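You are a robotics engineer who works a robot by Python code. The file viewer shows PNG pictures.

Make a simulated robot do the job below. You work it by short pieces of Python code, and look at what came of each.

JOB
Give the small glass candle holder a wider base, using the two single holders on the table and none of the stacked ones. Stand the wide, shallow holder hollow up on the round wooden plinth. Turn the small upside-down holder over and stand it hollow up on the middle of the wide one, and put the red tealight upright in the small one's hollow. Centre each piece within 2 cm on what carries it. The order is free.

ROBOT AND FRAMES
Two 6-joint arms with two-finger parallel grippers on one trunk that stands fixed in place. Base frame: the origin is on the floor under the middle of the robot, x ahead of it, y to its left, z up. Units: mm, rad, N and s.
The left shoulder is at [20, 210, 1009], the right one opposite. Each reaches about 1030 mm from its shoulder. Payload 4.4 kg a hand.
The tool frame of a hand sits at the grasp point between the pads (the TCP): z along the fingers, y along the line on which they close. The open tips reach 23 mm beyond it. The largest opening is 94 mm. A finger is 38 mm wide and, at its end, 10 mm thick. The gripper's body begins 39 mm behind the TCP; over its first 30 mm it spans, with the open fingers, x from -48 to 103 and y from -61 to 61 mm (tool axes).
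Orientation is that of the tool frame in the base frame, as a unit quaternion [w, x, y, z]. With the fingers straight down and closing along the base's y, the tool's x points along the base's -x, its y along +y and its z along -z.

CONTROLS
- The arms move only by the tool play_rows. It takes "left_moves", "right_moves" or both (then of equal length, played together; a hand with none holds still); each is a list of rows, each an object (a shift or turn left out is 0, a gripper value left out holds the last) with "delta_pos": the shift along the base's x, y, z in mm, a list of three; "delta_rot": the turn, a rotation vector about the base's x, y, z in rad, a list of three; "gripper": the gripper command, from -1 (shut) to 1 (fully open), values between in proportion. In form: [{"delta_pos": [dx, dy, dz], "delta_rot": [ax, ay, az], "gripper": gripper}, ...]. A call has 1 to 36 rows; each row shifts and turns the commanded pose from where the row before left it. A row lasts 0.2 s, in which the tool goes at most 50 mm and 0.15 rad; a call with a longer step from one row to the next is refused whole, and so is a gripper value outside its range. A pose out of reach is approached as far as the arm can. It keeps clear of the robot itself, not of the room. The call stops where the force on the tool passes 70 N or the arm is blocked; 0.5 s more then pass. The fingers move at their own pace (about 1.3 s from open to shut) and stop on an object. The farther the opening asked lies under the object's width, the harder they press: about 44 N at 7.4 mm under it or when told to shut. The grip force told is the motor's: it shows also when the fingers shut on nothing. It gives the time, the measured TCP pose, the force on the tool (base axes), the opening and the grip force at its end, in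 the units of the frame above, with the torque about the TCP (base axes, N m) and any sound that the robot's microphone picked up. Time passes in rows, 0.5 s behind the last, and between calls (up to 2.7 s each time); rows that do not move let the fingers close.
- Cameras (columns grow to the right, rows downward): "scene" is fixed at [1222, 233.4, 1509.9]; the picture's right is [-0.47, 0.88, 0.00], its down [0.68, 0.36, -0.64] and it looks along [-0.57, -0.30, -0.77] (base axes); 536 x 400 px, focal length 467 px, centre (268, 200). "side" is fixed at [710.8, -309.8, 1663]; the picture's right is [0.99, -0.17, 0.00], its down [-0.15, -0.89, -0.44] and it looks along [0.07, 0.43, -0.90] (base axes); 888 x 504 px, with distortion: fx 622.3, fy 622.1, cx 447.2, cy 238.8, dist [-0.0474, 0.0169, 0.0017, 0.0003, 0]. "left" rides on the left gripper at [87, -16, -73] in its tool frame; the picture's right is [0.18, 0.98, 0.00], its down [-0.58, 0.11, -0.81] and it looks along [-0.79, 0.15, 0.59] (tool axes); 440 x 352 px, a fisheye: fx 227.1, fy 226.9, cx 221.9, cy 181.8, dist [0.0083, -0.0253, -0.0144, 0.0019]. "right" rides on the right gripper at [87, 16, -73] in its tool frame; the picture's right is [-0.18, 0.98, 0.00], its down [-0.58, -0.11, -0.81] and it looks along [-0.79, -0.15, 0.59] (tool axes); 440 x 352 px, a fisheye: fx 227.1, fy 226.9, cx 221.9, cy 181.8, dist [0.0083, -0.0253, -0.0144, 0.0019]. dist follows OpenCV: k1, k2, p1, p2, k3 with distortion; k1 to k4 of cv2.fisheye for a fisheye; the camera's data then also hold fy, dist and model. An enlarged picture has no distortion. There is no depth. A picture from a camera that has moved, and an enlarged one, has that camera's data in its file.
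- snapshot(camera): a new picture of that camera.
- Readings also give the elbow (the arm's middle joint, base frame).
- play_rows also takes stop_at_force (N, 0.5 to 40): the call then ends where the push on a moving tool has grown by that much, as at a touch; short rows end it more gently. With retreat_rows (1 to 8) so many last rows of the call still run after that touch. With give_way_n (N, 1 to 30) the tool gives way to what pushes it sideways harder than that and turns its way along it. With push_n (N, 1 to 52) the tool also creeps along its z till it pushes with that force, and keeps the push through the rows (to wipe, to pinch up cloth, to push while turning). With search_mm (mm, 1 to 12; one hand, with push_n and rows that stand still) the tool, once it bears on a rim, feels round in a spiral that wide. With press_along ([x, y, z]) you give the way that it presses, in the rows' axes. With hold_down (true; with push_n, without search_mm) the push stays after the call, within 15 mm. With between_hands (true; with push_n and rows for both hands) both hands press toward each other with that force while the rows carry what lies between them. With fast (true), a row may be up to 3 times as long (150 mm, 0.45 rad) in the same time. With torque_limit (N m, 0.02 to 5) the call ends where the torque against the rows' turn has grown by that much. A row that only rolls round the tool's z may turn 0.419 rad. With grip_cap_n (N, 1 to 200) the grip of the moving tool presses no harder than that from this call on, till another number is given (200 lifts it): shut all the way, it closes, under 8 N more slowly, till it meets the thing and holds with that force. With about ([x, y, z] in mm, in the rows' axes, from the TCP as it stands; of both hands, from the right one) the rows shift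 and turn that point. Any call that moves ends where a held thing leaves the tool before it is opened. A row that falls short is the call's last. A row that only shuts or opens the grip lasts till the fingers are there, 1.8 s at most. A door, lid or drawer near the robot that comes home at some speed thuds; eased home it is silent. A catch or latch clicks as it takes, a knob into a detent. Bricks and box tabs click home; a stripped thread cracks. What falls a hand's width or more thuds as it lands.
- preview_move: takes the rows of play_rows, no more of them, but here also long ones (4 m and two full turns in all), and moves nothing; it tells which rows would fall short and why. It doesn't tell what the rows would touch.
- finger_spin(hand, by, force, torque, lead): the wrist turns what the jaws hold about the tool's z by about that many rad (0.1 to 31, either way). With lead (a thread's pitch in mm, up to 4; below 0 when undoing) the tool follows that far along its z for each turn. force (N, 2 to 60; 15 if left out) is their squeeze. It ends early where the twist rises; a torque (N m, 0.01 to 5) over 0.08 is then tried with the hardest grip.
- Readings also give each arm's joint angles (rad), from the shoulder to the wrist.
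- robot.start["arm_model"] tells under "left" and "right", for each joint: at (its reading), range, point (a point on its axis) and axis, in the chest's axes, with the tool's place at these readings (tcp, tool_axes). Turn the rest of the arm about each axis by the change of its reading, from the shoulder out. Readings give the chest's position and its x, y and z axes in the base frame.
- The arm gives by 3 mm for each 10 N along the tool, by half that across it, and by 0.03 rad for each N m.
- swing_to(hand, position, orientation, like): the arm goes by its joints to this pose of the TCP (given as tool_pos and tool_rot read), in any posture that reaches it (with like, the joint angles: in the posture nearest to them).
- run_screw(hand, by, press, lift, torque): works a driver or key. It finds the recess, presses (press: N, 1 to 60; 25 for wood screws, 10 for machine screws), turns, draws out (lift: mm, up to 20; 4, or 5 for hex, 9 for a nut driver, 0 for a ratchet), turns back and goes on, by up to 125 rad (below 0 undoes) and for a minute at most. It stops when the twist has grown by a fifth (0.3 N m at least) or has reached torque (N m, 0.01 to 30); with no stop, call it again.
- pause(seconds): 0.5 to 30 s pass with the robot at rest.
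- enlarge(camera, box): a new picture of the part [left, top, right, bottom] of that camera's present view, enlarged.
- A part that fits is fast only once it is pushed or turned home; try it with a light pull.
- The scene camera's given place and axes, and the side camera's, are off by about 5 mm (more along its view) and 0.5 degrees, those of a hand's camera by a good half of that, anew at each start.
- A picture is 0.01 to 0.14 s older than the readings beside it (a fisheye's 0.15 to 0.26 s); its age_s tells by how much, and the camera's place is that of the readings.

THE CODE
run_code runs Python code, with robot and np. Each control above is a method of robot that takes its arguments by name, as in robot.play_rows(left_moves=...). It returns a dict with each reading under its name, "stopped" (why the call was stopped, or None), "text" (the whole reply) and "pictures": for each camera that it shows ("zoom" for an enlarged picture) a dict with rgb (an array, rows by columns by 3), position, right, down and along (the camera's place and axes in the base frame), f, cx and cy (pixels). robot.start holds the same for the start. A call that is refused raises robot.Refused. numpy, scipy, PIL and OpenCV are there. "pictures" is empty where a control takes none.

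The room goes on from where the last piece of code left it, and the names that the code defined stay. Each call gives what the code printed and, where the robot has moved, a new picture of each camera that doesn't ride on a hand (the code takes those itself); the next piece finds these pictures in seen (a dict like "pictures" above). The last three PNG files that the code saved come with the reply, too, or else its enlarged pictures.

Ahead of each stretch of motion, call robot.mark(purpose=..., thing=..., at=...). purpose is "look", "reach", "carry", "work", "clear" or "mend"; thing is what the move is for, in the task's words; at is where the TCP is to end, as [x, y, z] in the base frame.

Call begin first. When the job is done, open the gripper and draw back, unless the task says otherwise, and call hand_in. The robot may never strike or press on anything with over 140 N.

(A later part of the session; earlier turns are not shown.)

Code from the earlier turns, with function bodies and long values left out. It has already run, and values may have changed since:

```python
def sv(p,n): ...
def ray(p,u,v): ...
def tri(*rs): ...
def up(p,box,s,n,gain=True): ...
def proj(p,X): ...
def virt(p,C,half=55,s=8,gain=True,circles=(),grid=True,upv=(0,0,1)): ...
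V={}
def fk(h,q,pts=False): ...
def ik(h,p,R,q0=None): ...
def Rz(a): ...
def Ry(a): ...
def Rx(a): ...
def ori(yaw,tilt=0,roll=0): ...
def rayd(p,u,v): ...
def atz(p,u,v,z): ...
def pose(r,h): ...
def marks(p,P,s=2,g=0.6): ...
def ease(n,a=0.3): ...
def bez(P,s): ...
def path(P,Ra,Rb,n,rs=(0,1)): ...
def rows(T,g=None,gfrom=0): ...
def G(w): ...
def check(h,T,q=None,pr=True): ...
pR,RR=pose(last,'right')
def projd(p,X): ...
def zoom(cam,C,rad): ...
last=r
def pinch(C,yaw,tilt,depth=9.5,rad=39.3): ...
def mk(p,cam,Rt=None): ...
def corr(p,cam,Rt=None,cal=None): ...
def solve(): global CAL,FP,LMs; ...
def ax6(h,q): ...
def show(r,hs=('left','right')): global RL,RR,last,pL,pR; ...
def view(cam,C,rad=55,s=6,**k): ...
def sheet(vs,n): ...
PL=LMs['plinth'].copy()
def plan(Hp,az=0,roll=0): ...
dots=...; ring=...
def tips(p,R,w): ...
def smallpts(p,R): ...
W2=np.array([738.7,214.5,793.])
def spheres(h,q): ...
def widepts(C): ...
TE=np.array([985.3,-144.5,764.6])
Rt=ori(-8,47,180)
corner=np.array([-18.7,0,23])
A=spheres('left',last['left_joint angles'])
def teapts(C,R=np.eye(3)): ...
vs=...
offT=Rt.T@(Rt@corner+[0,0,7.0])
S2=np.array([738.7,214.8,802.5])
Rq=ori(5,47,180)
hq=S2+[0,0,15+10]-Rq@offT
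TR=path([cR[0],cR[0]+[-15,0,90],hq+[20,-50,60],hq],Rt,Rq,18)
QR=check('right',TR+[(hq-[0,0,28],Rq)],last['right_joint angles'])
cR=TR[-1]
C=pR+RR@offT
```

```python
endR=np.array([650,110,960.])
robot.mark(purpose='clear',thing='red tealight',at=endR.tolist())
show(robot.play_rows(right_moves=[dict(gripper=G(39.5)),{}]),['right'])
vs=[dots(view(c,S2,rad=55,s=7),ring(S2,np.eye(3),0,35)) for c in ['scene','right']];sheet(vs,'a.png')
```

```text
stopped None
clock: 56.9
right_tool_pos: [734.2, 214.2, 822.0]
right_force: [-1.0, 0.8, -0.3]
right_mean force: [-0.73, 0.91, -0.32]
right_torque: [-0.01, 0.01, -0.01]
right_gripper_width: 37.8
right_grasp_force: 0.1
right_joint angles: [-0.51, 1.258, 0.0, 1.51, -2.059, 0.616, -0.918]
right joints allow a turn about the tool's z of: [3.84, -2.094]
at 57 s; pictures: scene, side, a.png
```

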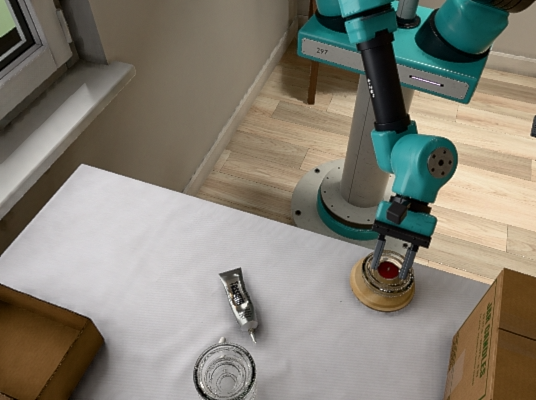

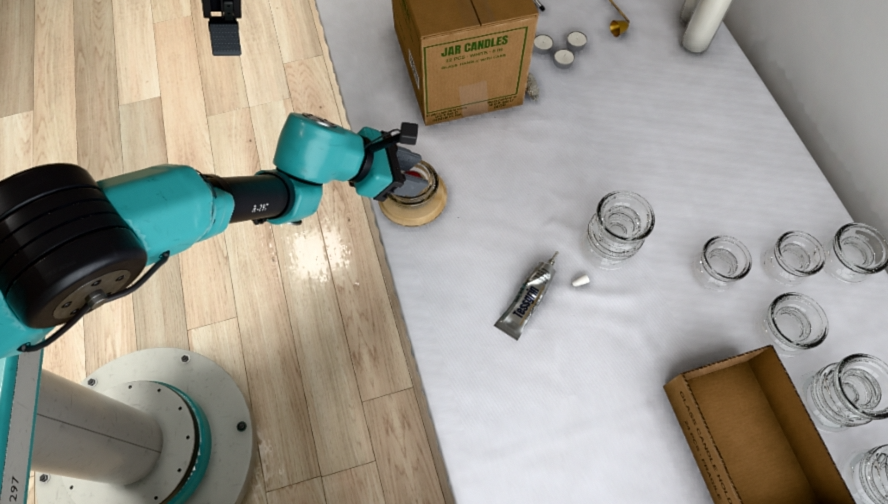

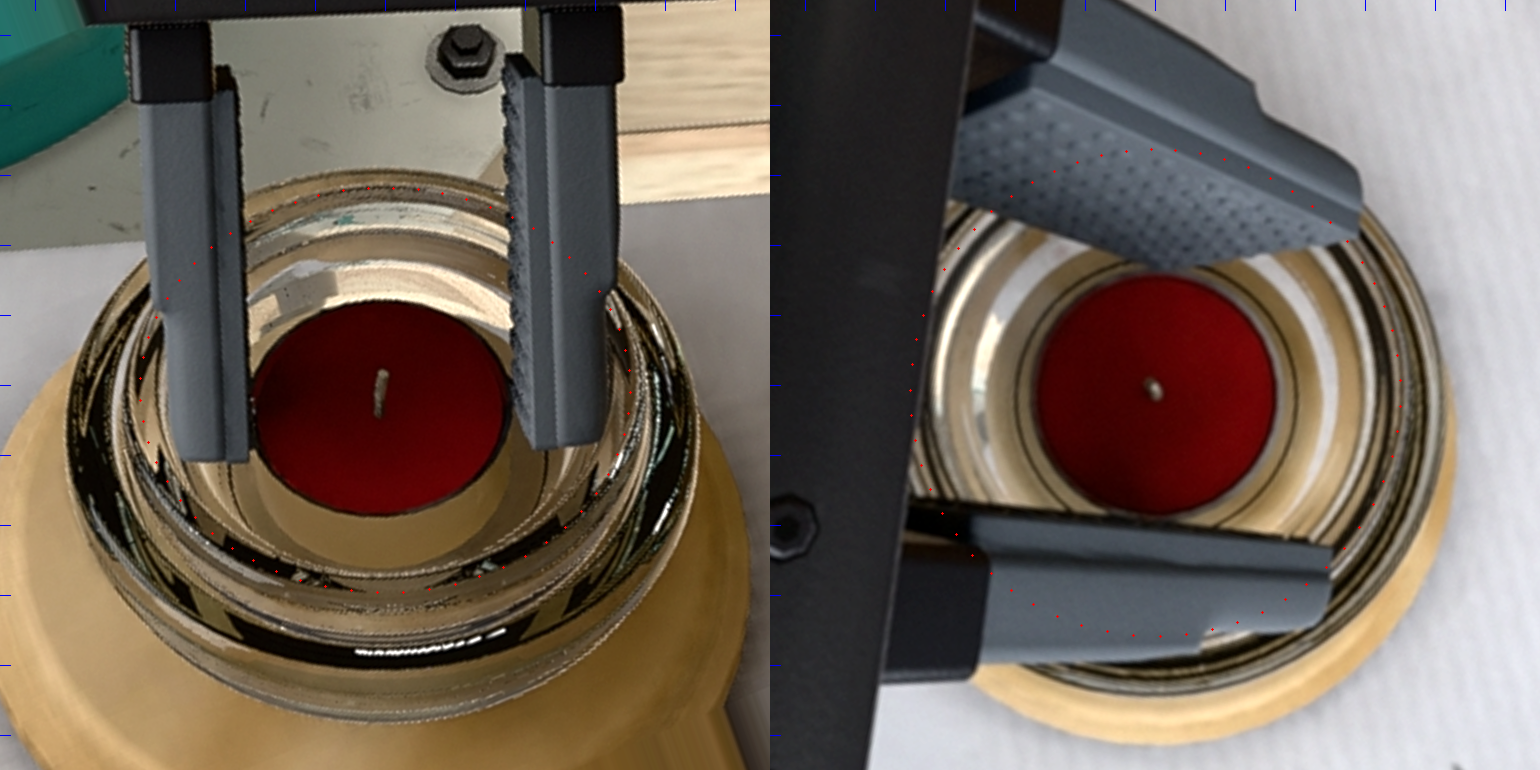

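```python
show(robot.play_rows(right_moves=[{},dict(delta_pos=[0,0,1.0]),dict(delta_pos=[0,0,1.2]),dict(delta_pos=[0,0,1.2]),{},{}],grip_cap_n=1),['right'])
vs=[dots(view(c,S2,rad=55,s=7),ring(S2,np.eye(3),0,35)) for c in ['scene','right']];sheet(vs,'a.png')
```

```text
stopped None
clock: 58.2
right_tool_pos: [734.4, 215.0, 825.1]
right_force: [0.3, 0.4, -1.9]
right_mean force: [-0.3, -0.32, -1.03]
right_torque: [0.01, 0.0, 0.0]
right_gripper_width: 37.4
right_grasp_force: 0.0
right_joint angles: [-0.511, 1.255, 0.0, 1.511, -2.053, 0.616, -0.925]
right joints allow a turn about the tool's z of: [3.84, -2.094]
at 58 s; pictures: scene, side, a.png
```

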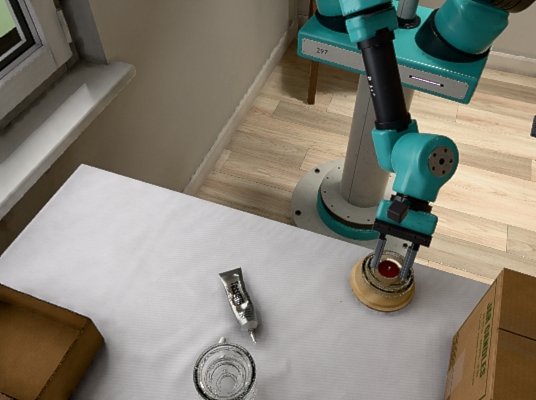

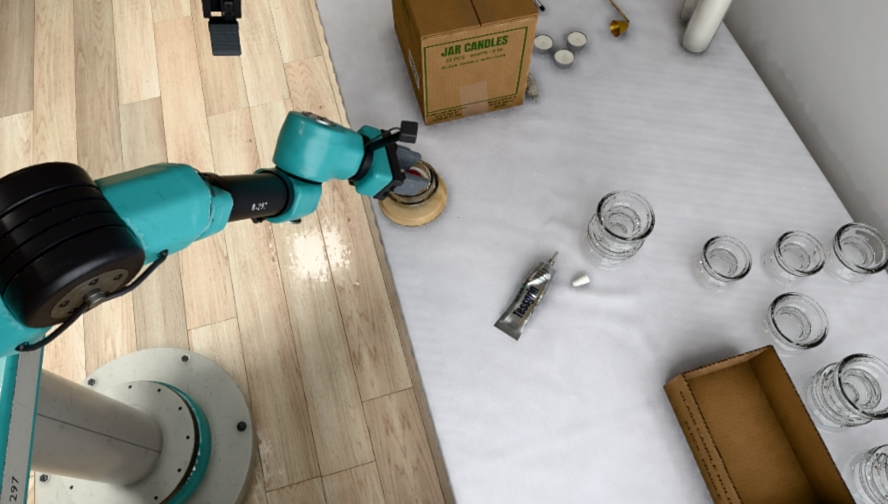

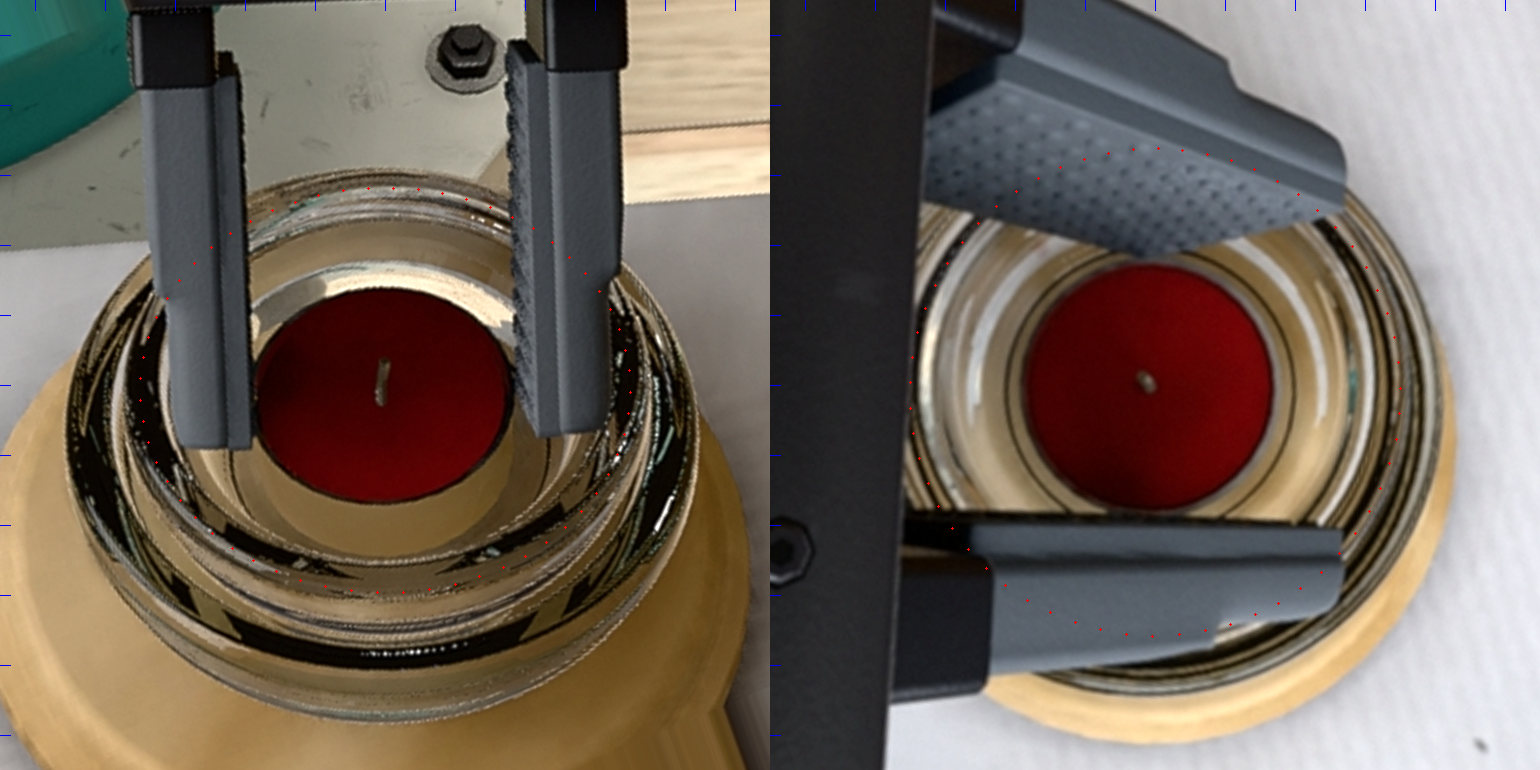

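```python
robot.mark(purpose='mend',thing='small holder',at=(pR-[0,0,3]).tolist())
show(robot.play_rows(right_moves=[dict(delta_pos=[0,0,-1.6]),dict(delta_pos=[0,0,-1.3]),{},dict(gripper=G(36.45)),{},{},{}],grip_cap_n=1),['right'])
vs=[dots(view(c,S2,rad=55,s=7),ring(S2,np.eye(3),0,35)) for c in ['scene','right']];sheet(vs,'a.png')
```

```text
stopped None
clock: 60.2
right_tool_pos: [734.4, 213.0, 823.3]
right_force: [-0.8, 1.3, 0.3]
right_mean force: [-0.08, -0.14, 0.05]
right_torque: [0.03, 0.02, -0.02]
right_gripper_width: 36.4
right_grasp_force: 7.3
right_joint angles: [-0.511, 1.258, 0.0, 1.51, -2.056, 0.618, -0.923]
right joints allow a turn about the tool's z of: [3.84, -2.094]
at 60 s; pictures: scene, side, a.png
```

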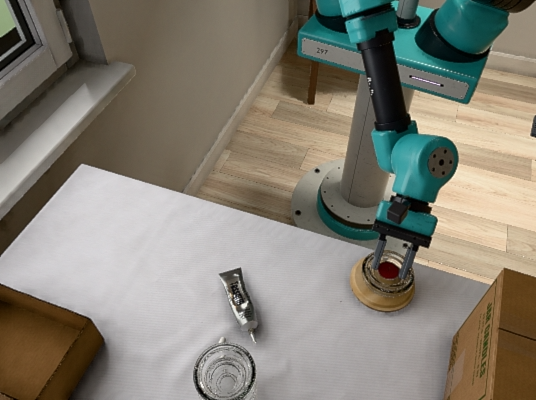

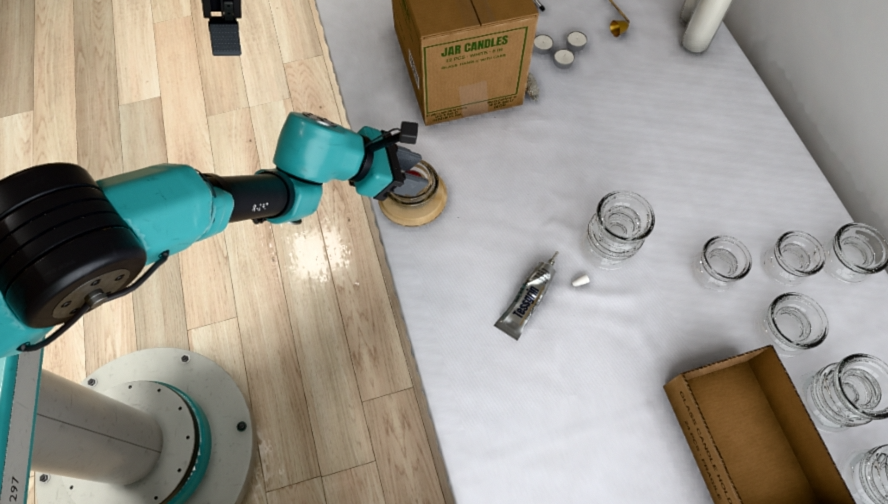

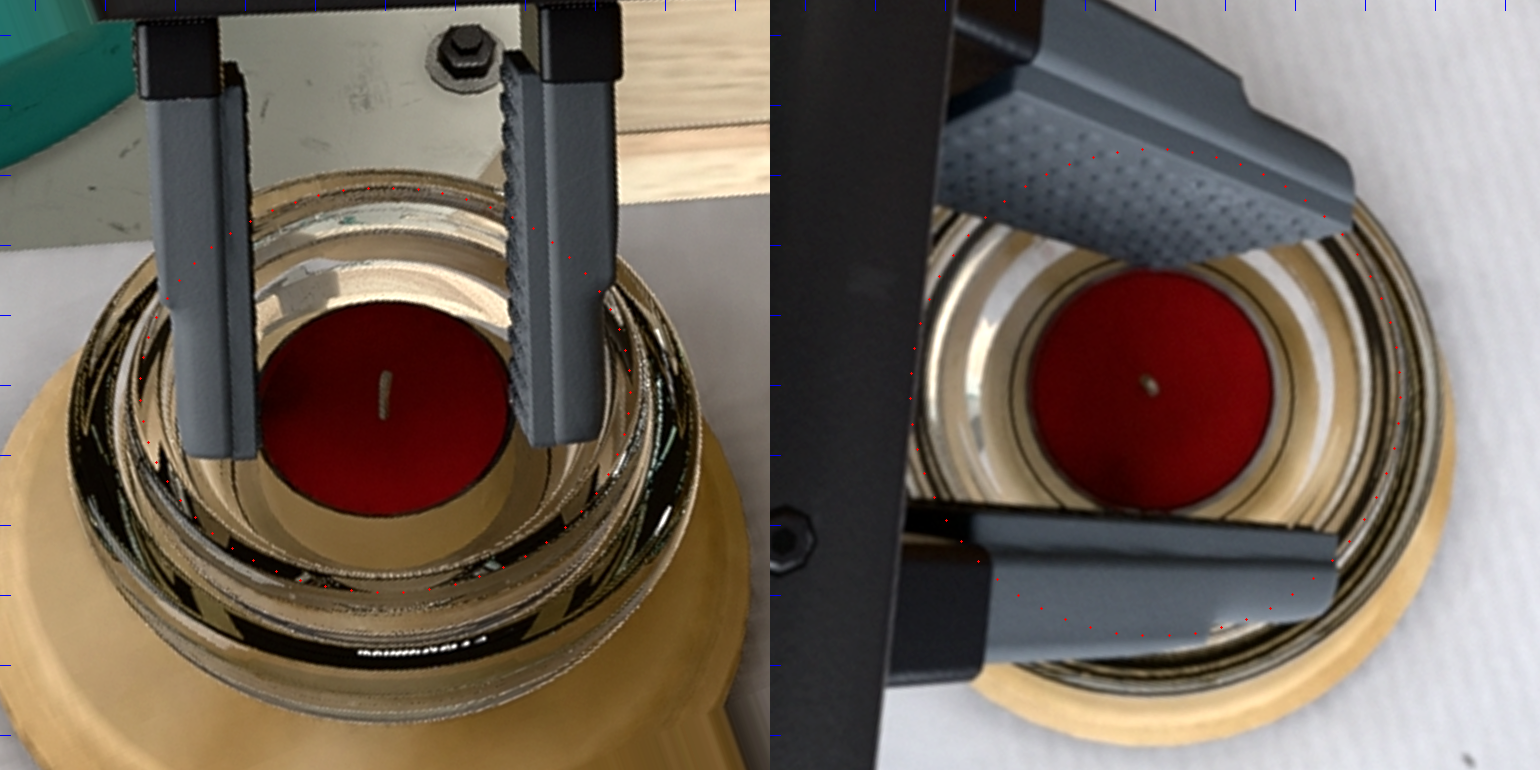

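```python
robot.mark(purpose='clear',thing='red tealight',at=endR.tolist())
show(robot.play_rows(right_moves=[dict(delta_pos=[0,0,1.9]),dict(delta_pos=[0,0,1.9]),{},{}]),['right'])
vs=[dots(view(c,S2,rad=55,s=7),ring(S2,np.eye(3),0,35)) for c in ['scene','right']];sheet(vs,'a.png')
```

```text
stopped None
clock: 61.1
right_tool_pos: [734.6, 214.2, 827.3]
right_force: [-0.4, 0.2, -1.4]
right_mean force: [-0.07, 0.18, 0.21]
right_torque: [-0.03, 0.0, 0.0]
right_gripper_width: 36.4
right_grasp_force: 7.3
right_joint angles: [-0.513, 1.253, 0.0, 1.511, -2.051, 0.616, -0.927]
right joints allow a turn about the tool's z of: [3.84, -2.094]
at 61 s; pictures: scene, side, a.png
```

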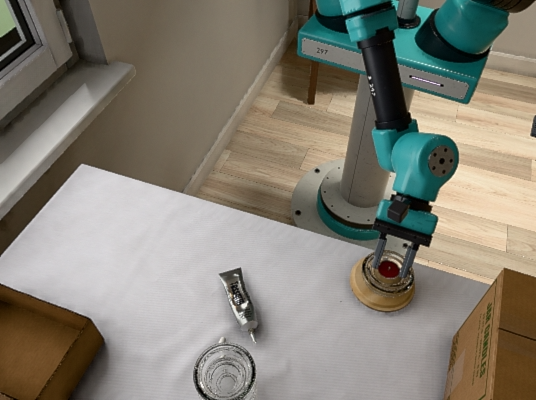

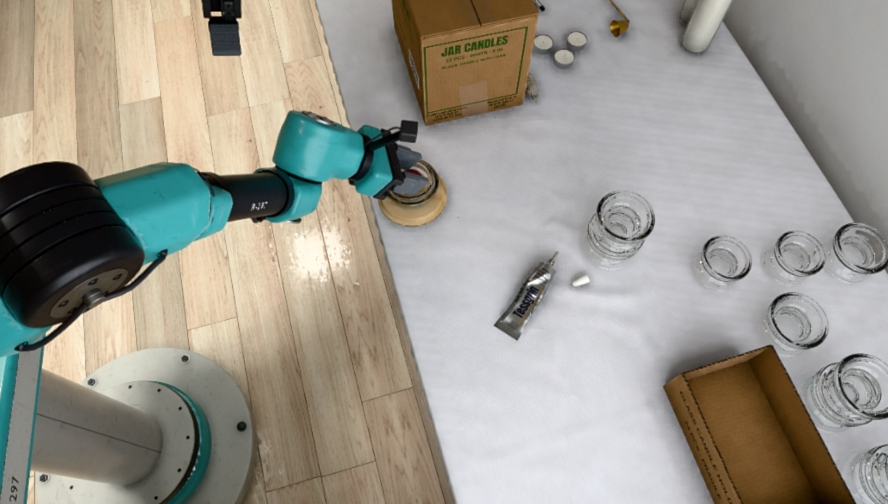

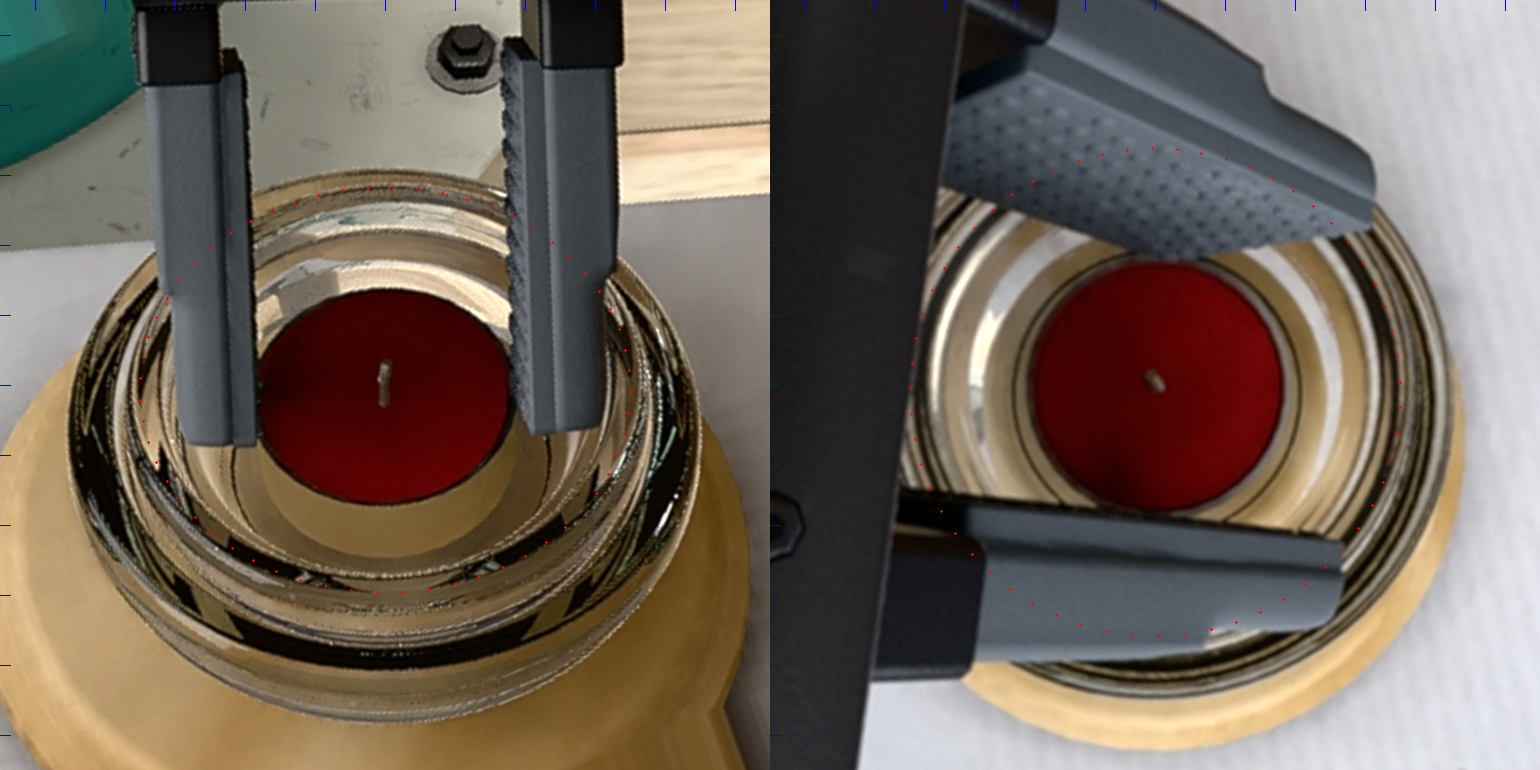

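```python
show(robot.play_rows(right_moves=[dict(delta_pos=[0,0,0.8],gripper=G(39.5)),{},{}]),['right'])
vs=[dots(view(c,S2,rad=55,s=7),ring(S2,np.eye(3),0,35)) for c in ['scene','right']];sheet(vs,'a.png')
```

```text
stopped None
clock: 61.9
right_tool_pos: [734.8, 214.1, 828.6]
right_force: [-0.5, 0.1, -0.6]
right_mean force: [-0.35, 0.0, -0.12]
right_torque: [-0.03, 0.01, 0.0]
right_gripper_width: 39.6
right_grasp_force: 0.0
right_joint angles: [-0.513, 1.251, 0.0, 1.511, -2.049, 0.616, -0.929]
right joints allow a turn about the tool's z of: [3.84, -2.094]
at 62 s; pictures: scene, side, a.png
```

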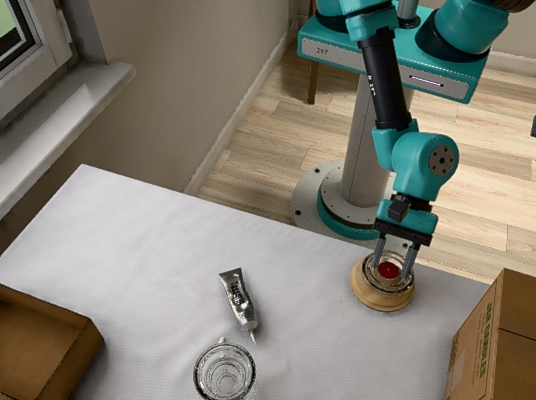

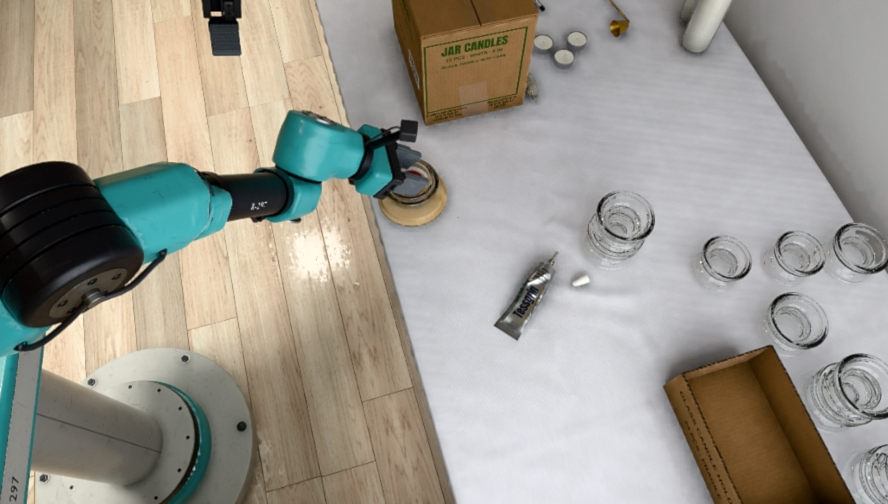

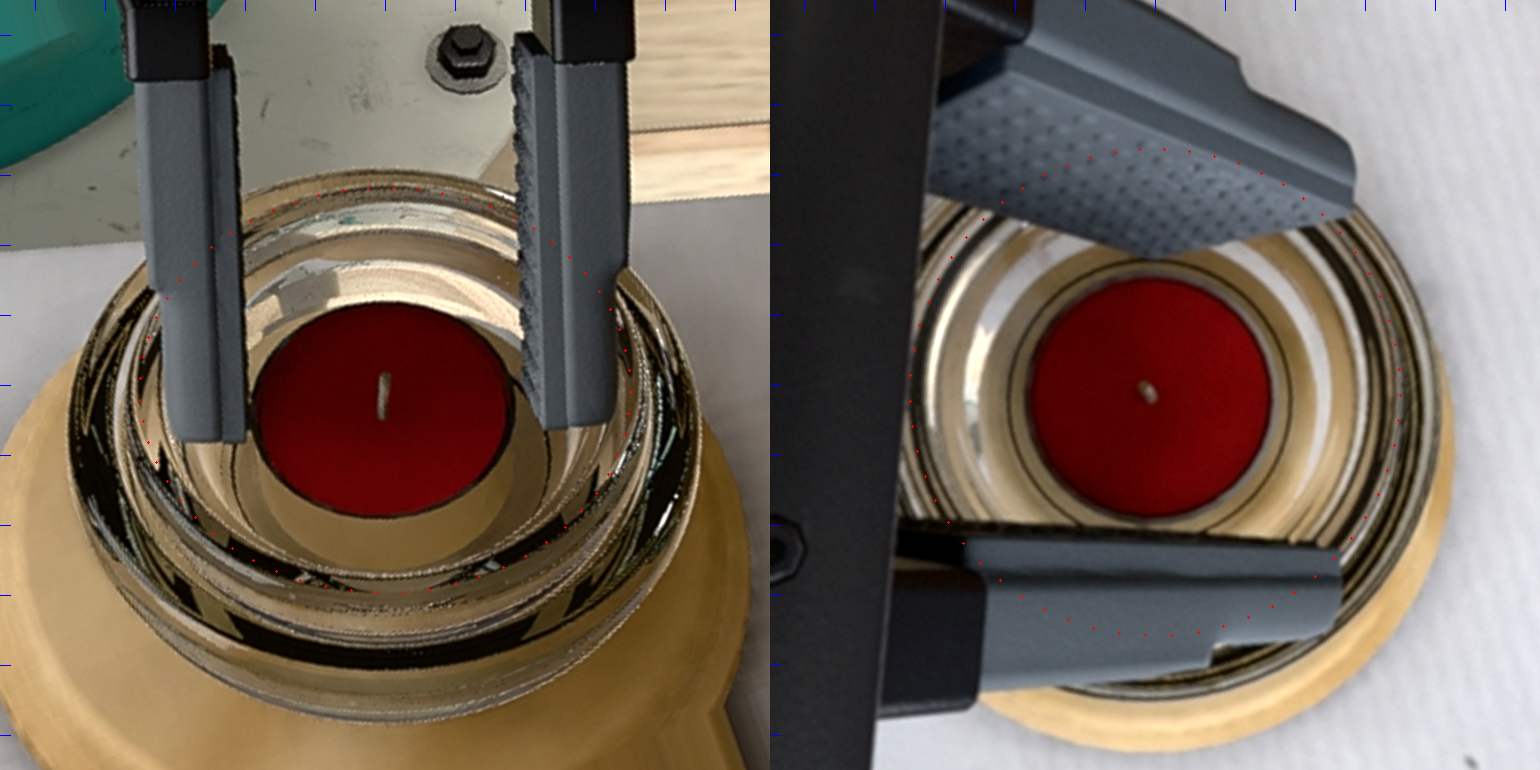

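```python
T=path([pR,pR+[0,0,70],endR],Rq,Rq,10);check('right',T,last['right_joint angles'])
show(robot.play_rows(right_moves=rows(T,1,gfrom=4),grip_cap_n=200))
vs=[]
for c in ['scene','side']:
    v=view(c,W2-[0,0,10],rad=65,s=6.5);dots(v,ring(S2,np.eye(3),0,35));dots(v,ring(W2,np.eye(3),-2,45.5),(0,0,255));dots(v,ring(np.r_[PL[:2],752],np.eye(3),0,57),(0,255,0));vs.append(v)
sheet(vs,'a.png')
rs=[]
for v in vs:
    a=v['src']['rgb'].astype(float);m=(a[...,0]>2.5*a[...,1])&(a[...,0]>50);yy,xx=np.nonzero(m);rs.append(ray(v['src'],xx.mean()+.5,yy.mean()+.5))
print('tealight',tri(*rs),'plinth',PL)
```

```text
right err 0.0 dq [0.01 0.06 0.   0.08 0.03 0.01 0.03] end [-0.5   0.84  0.    1.97 -2.14  0.63 -0.84] min|j6| 0.61 step 30.4 0.0
stopped None
clock: 64.2
left_tool_pos: [519.0, 359.5, 1049.6]
left_force: [-0.1, 0.3, -0.1]
left_torque: [0.03, 0.01, -0.03]
left_gripper_width: 93.7
left_grasp_force: 0.0
left_joint angles: [0.478, 0.531, 0.0, 1.649, 1.045, 1.653, -0.482]
right_tool_pos: [648.1, 108.4, 959.8]
right_force: [-0.7, -0.1, -0.1]
right_torque: [0.0, 0.01, 0.01]
right_gripper_width: 94.0
right_grasp_force: 0.0
right_joint angles: [-0.496, 0.841, 0.0, 1.977, -2.133, 0.632, -0.841]
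right joints allow a turn about the tool's z of: [3.84, -2.094]
tealight (array([739.58, 214.74, 797.56]), [np.float64(0.29276077778884546), np.float64(0.2927607777887436)]) plinth [739.21 212.75 764.06]
at 64 s; pictures: scene, side, a.png
```

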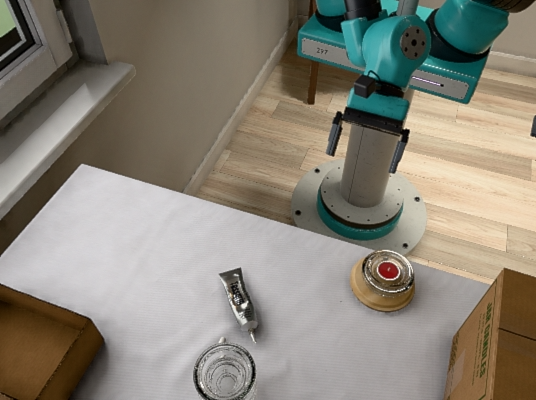

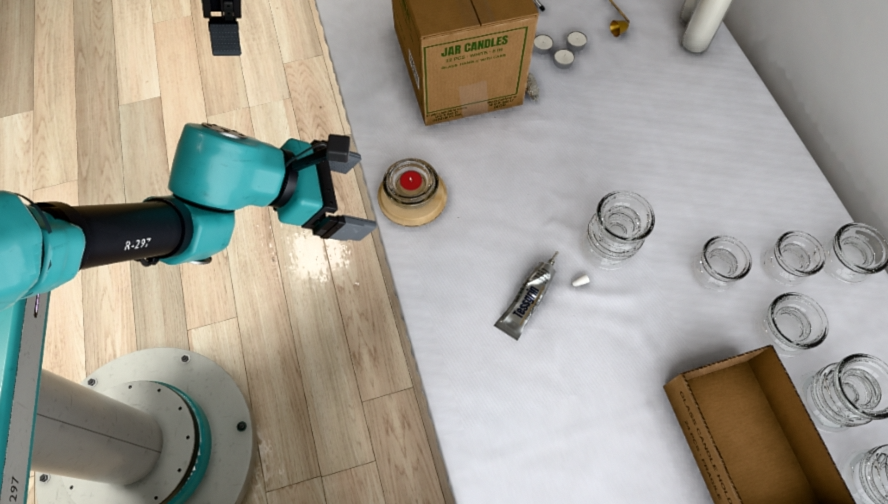

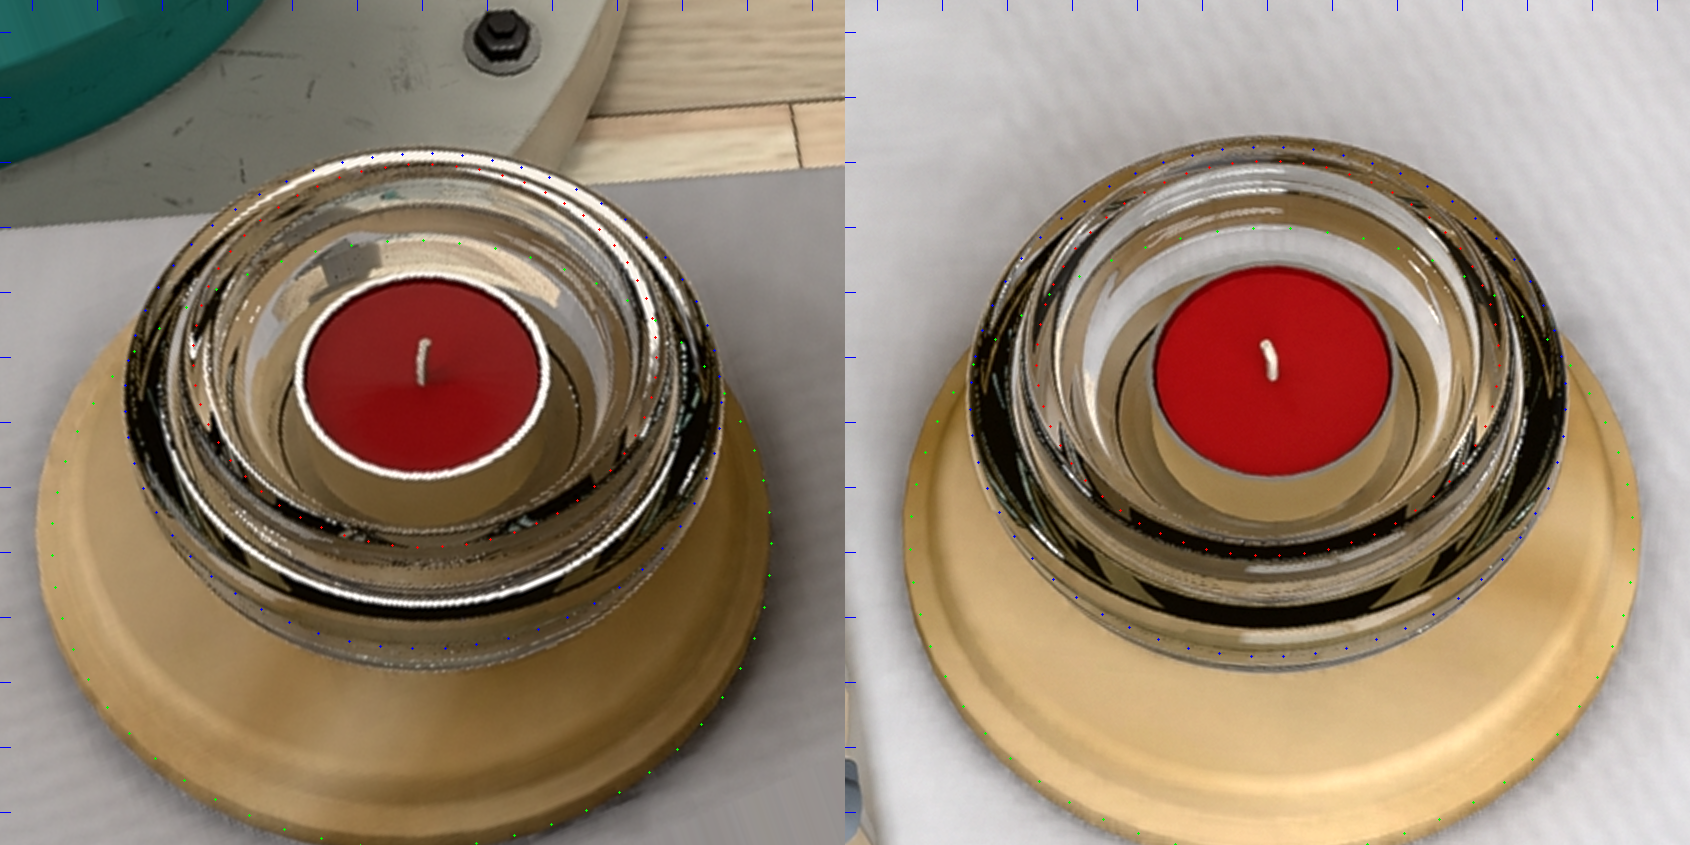

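Request:
hand_in()

```text
Handed in.
```

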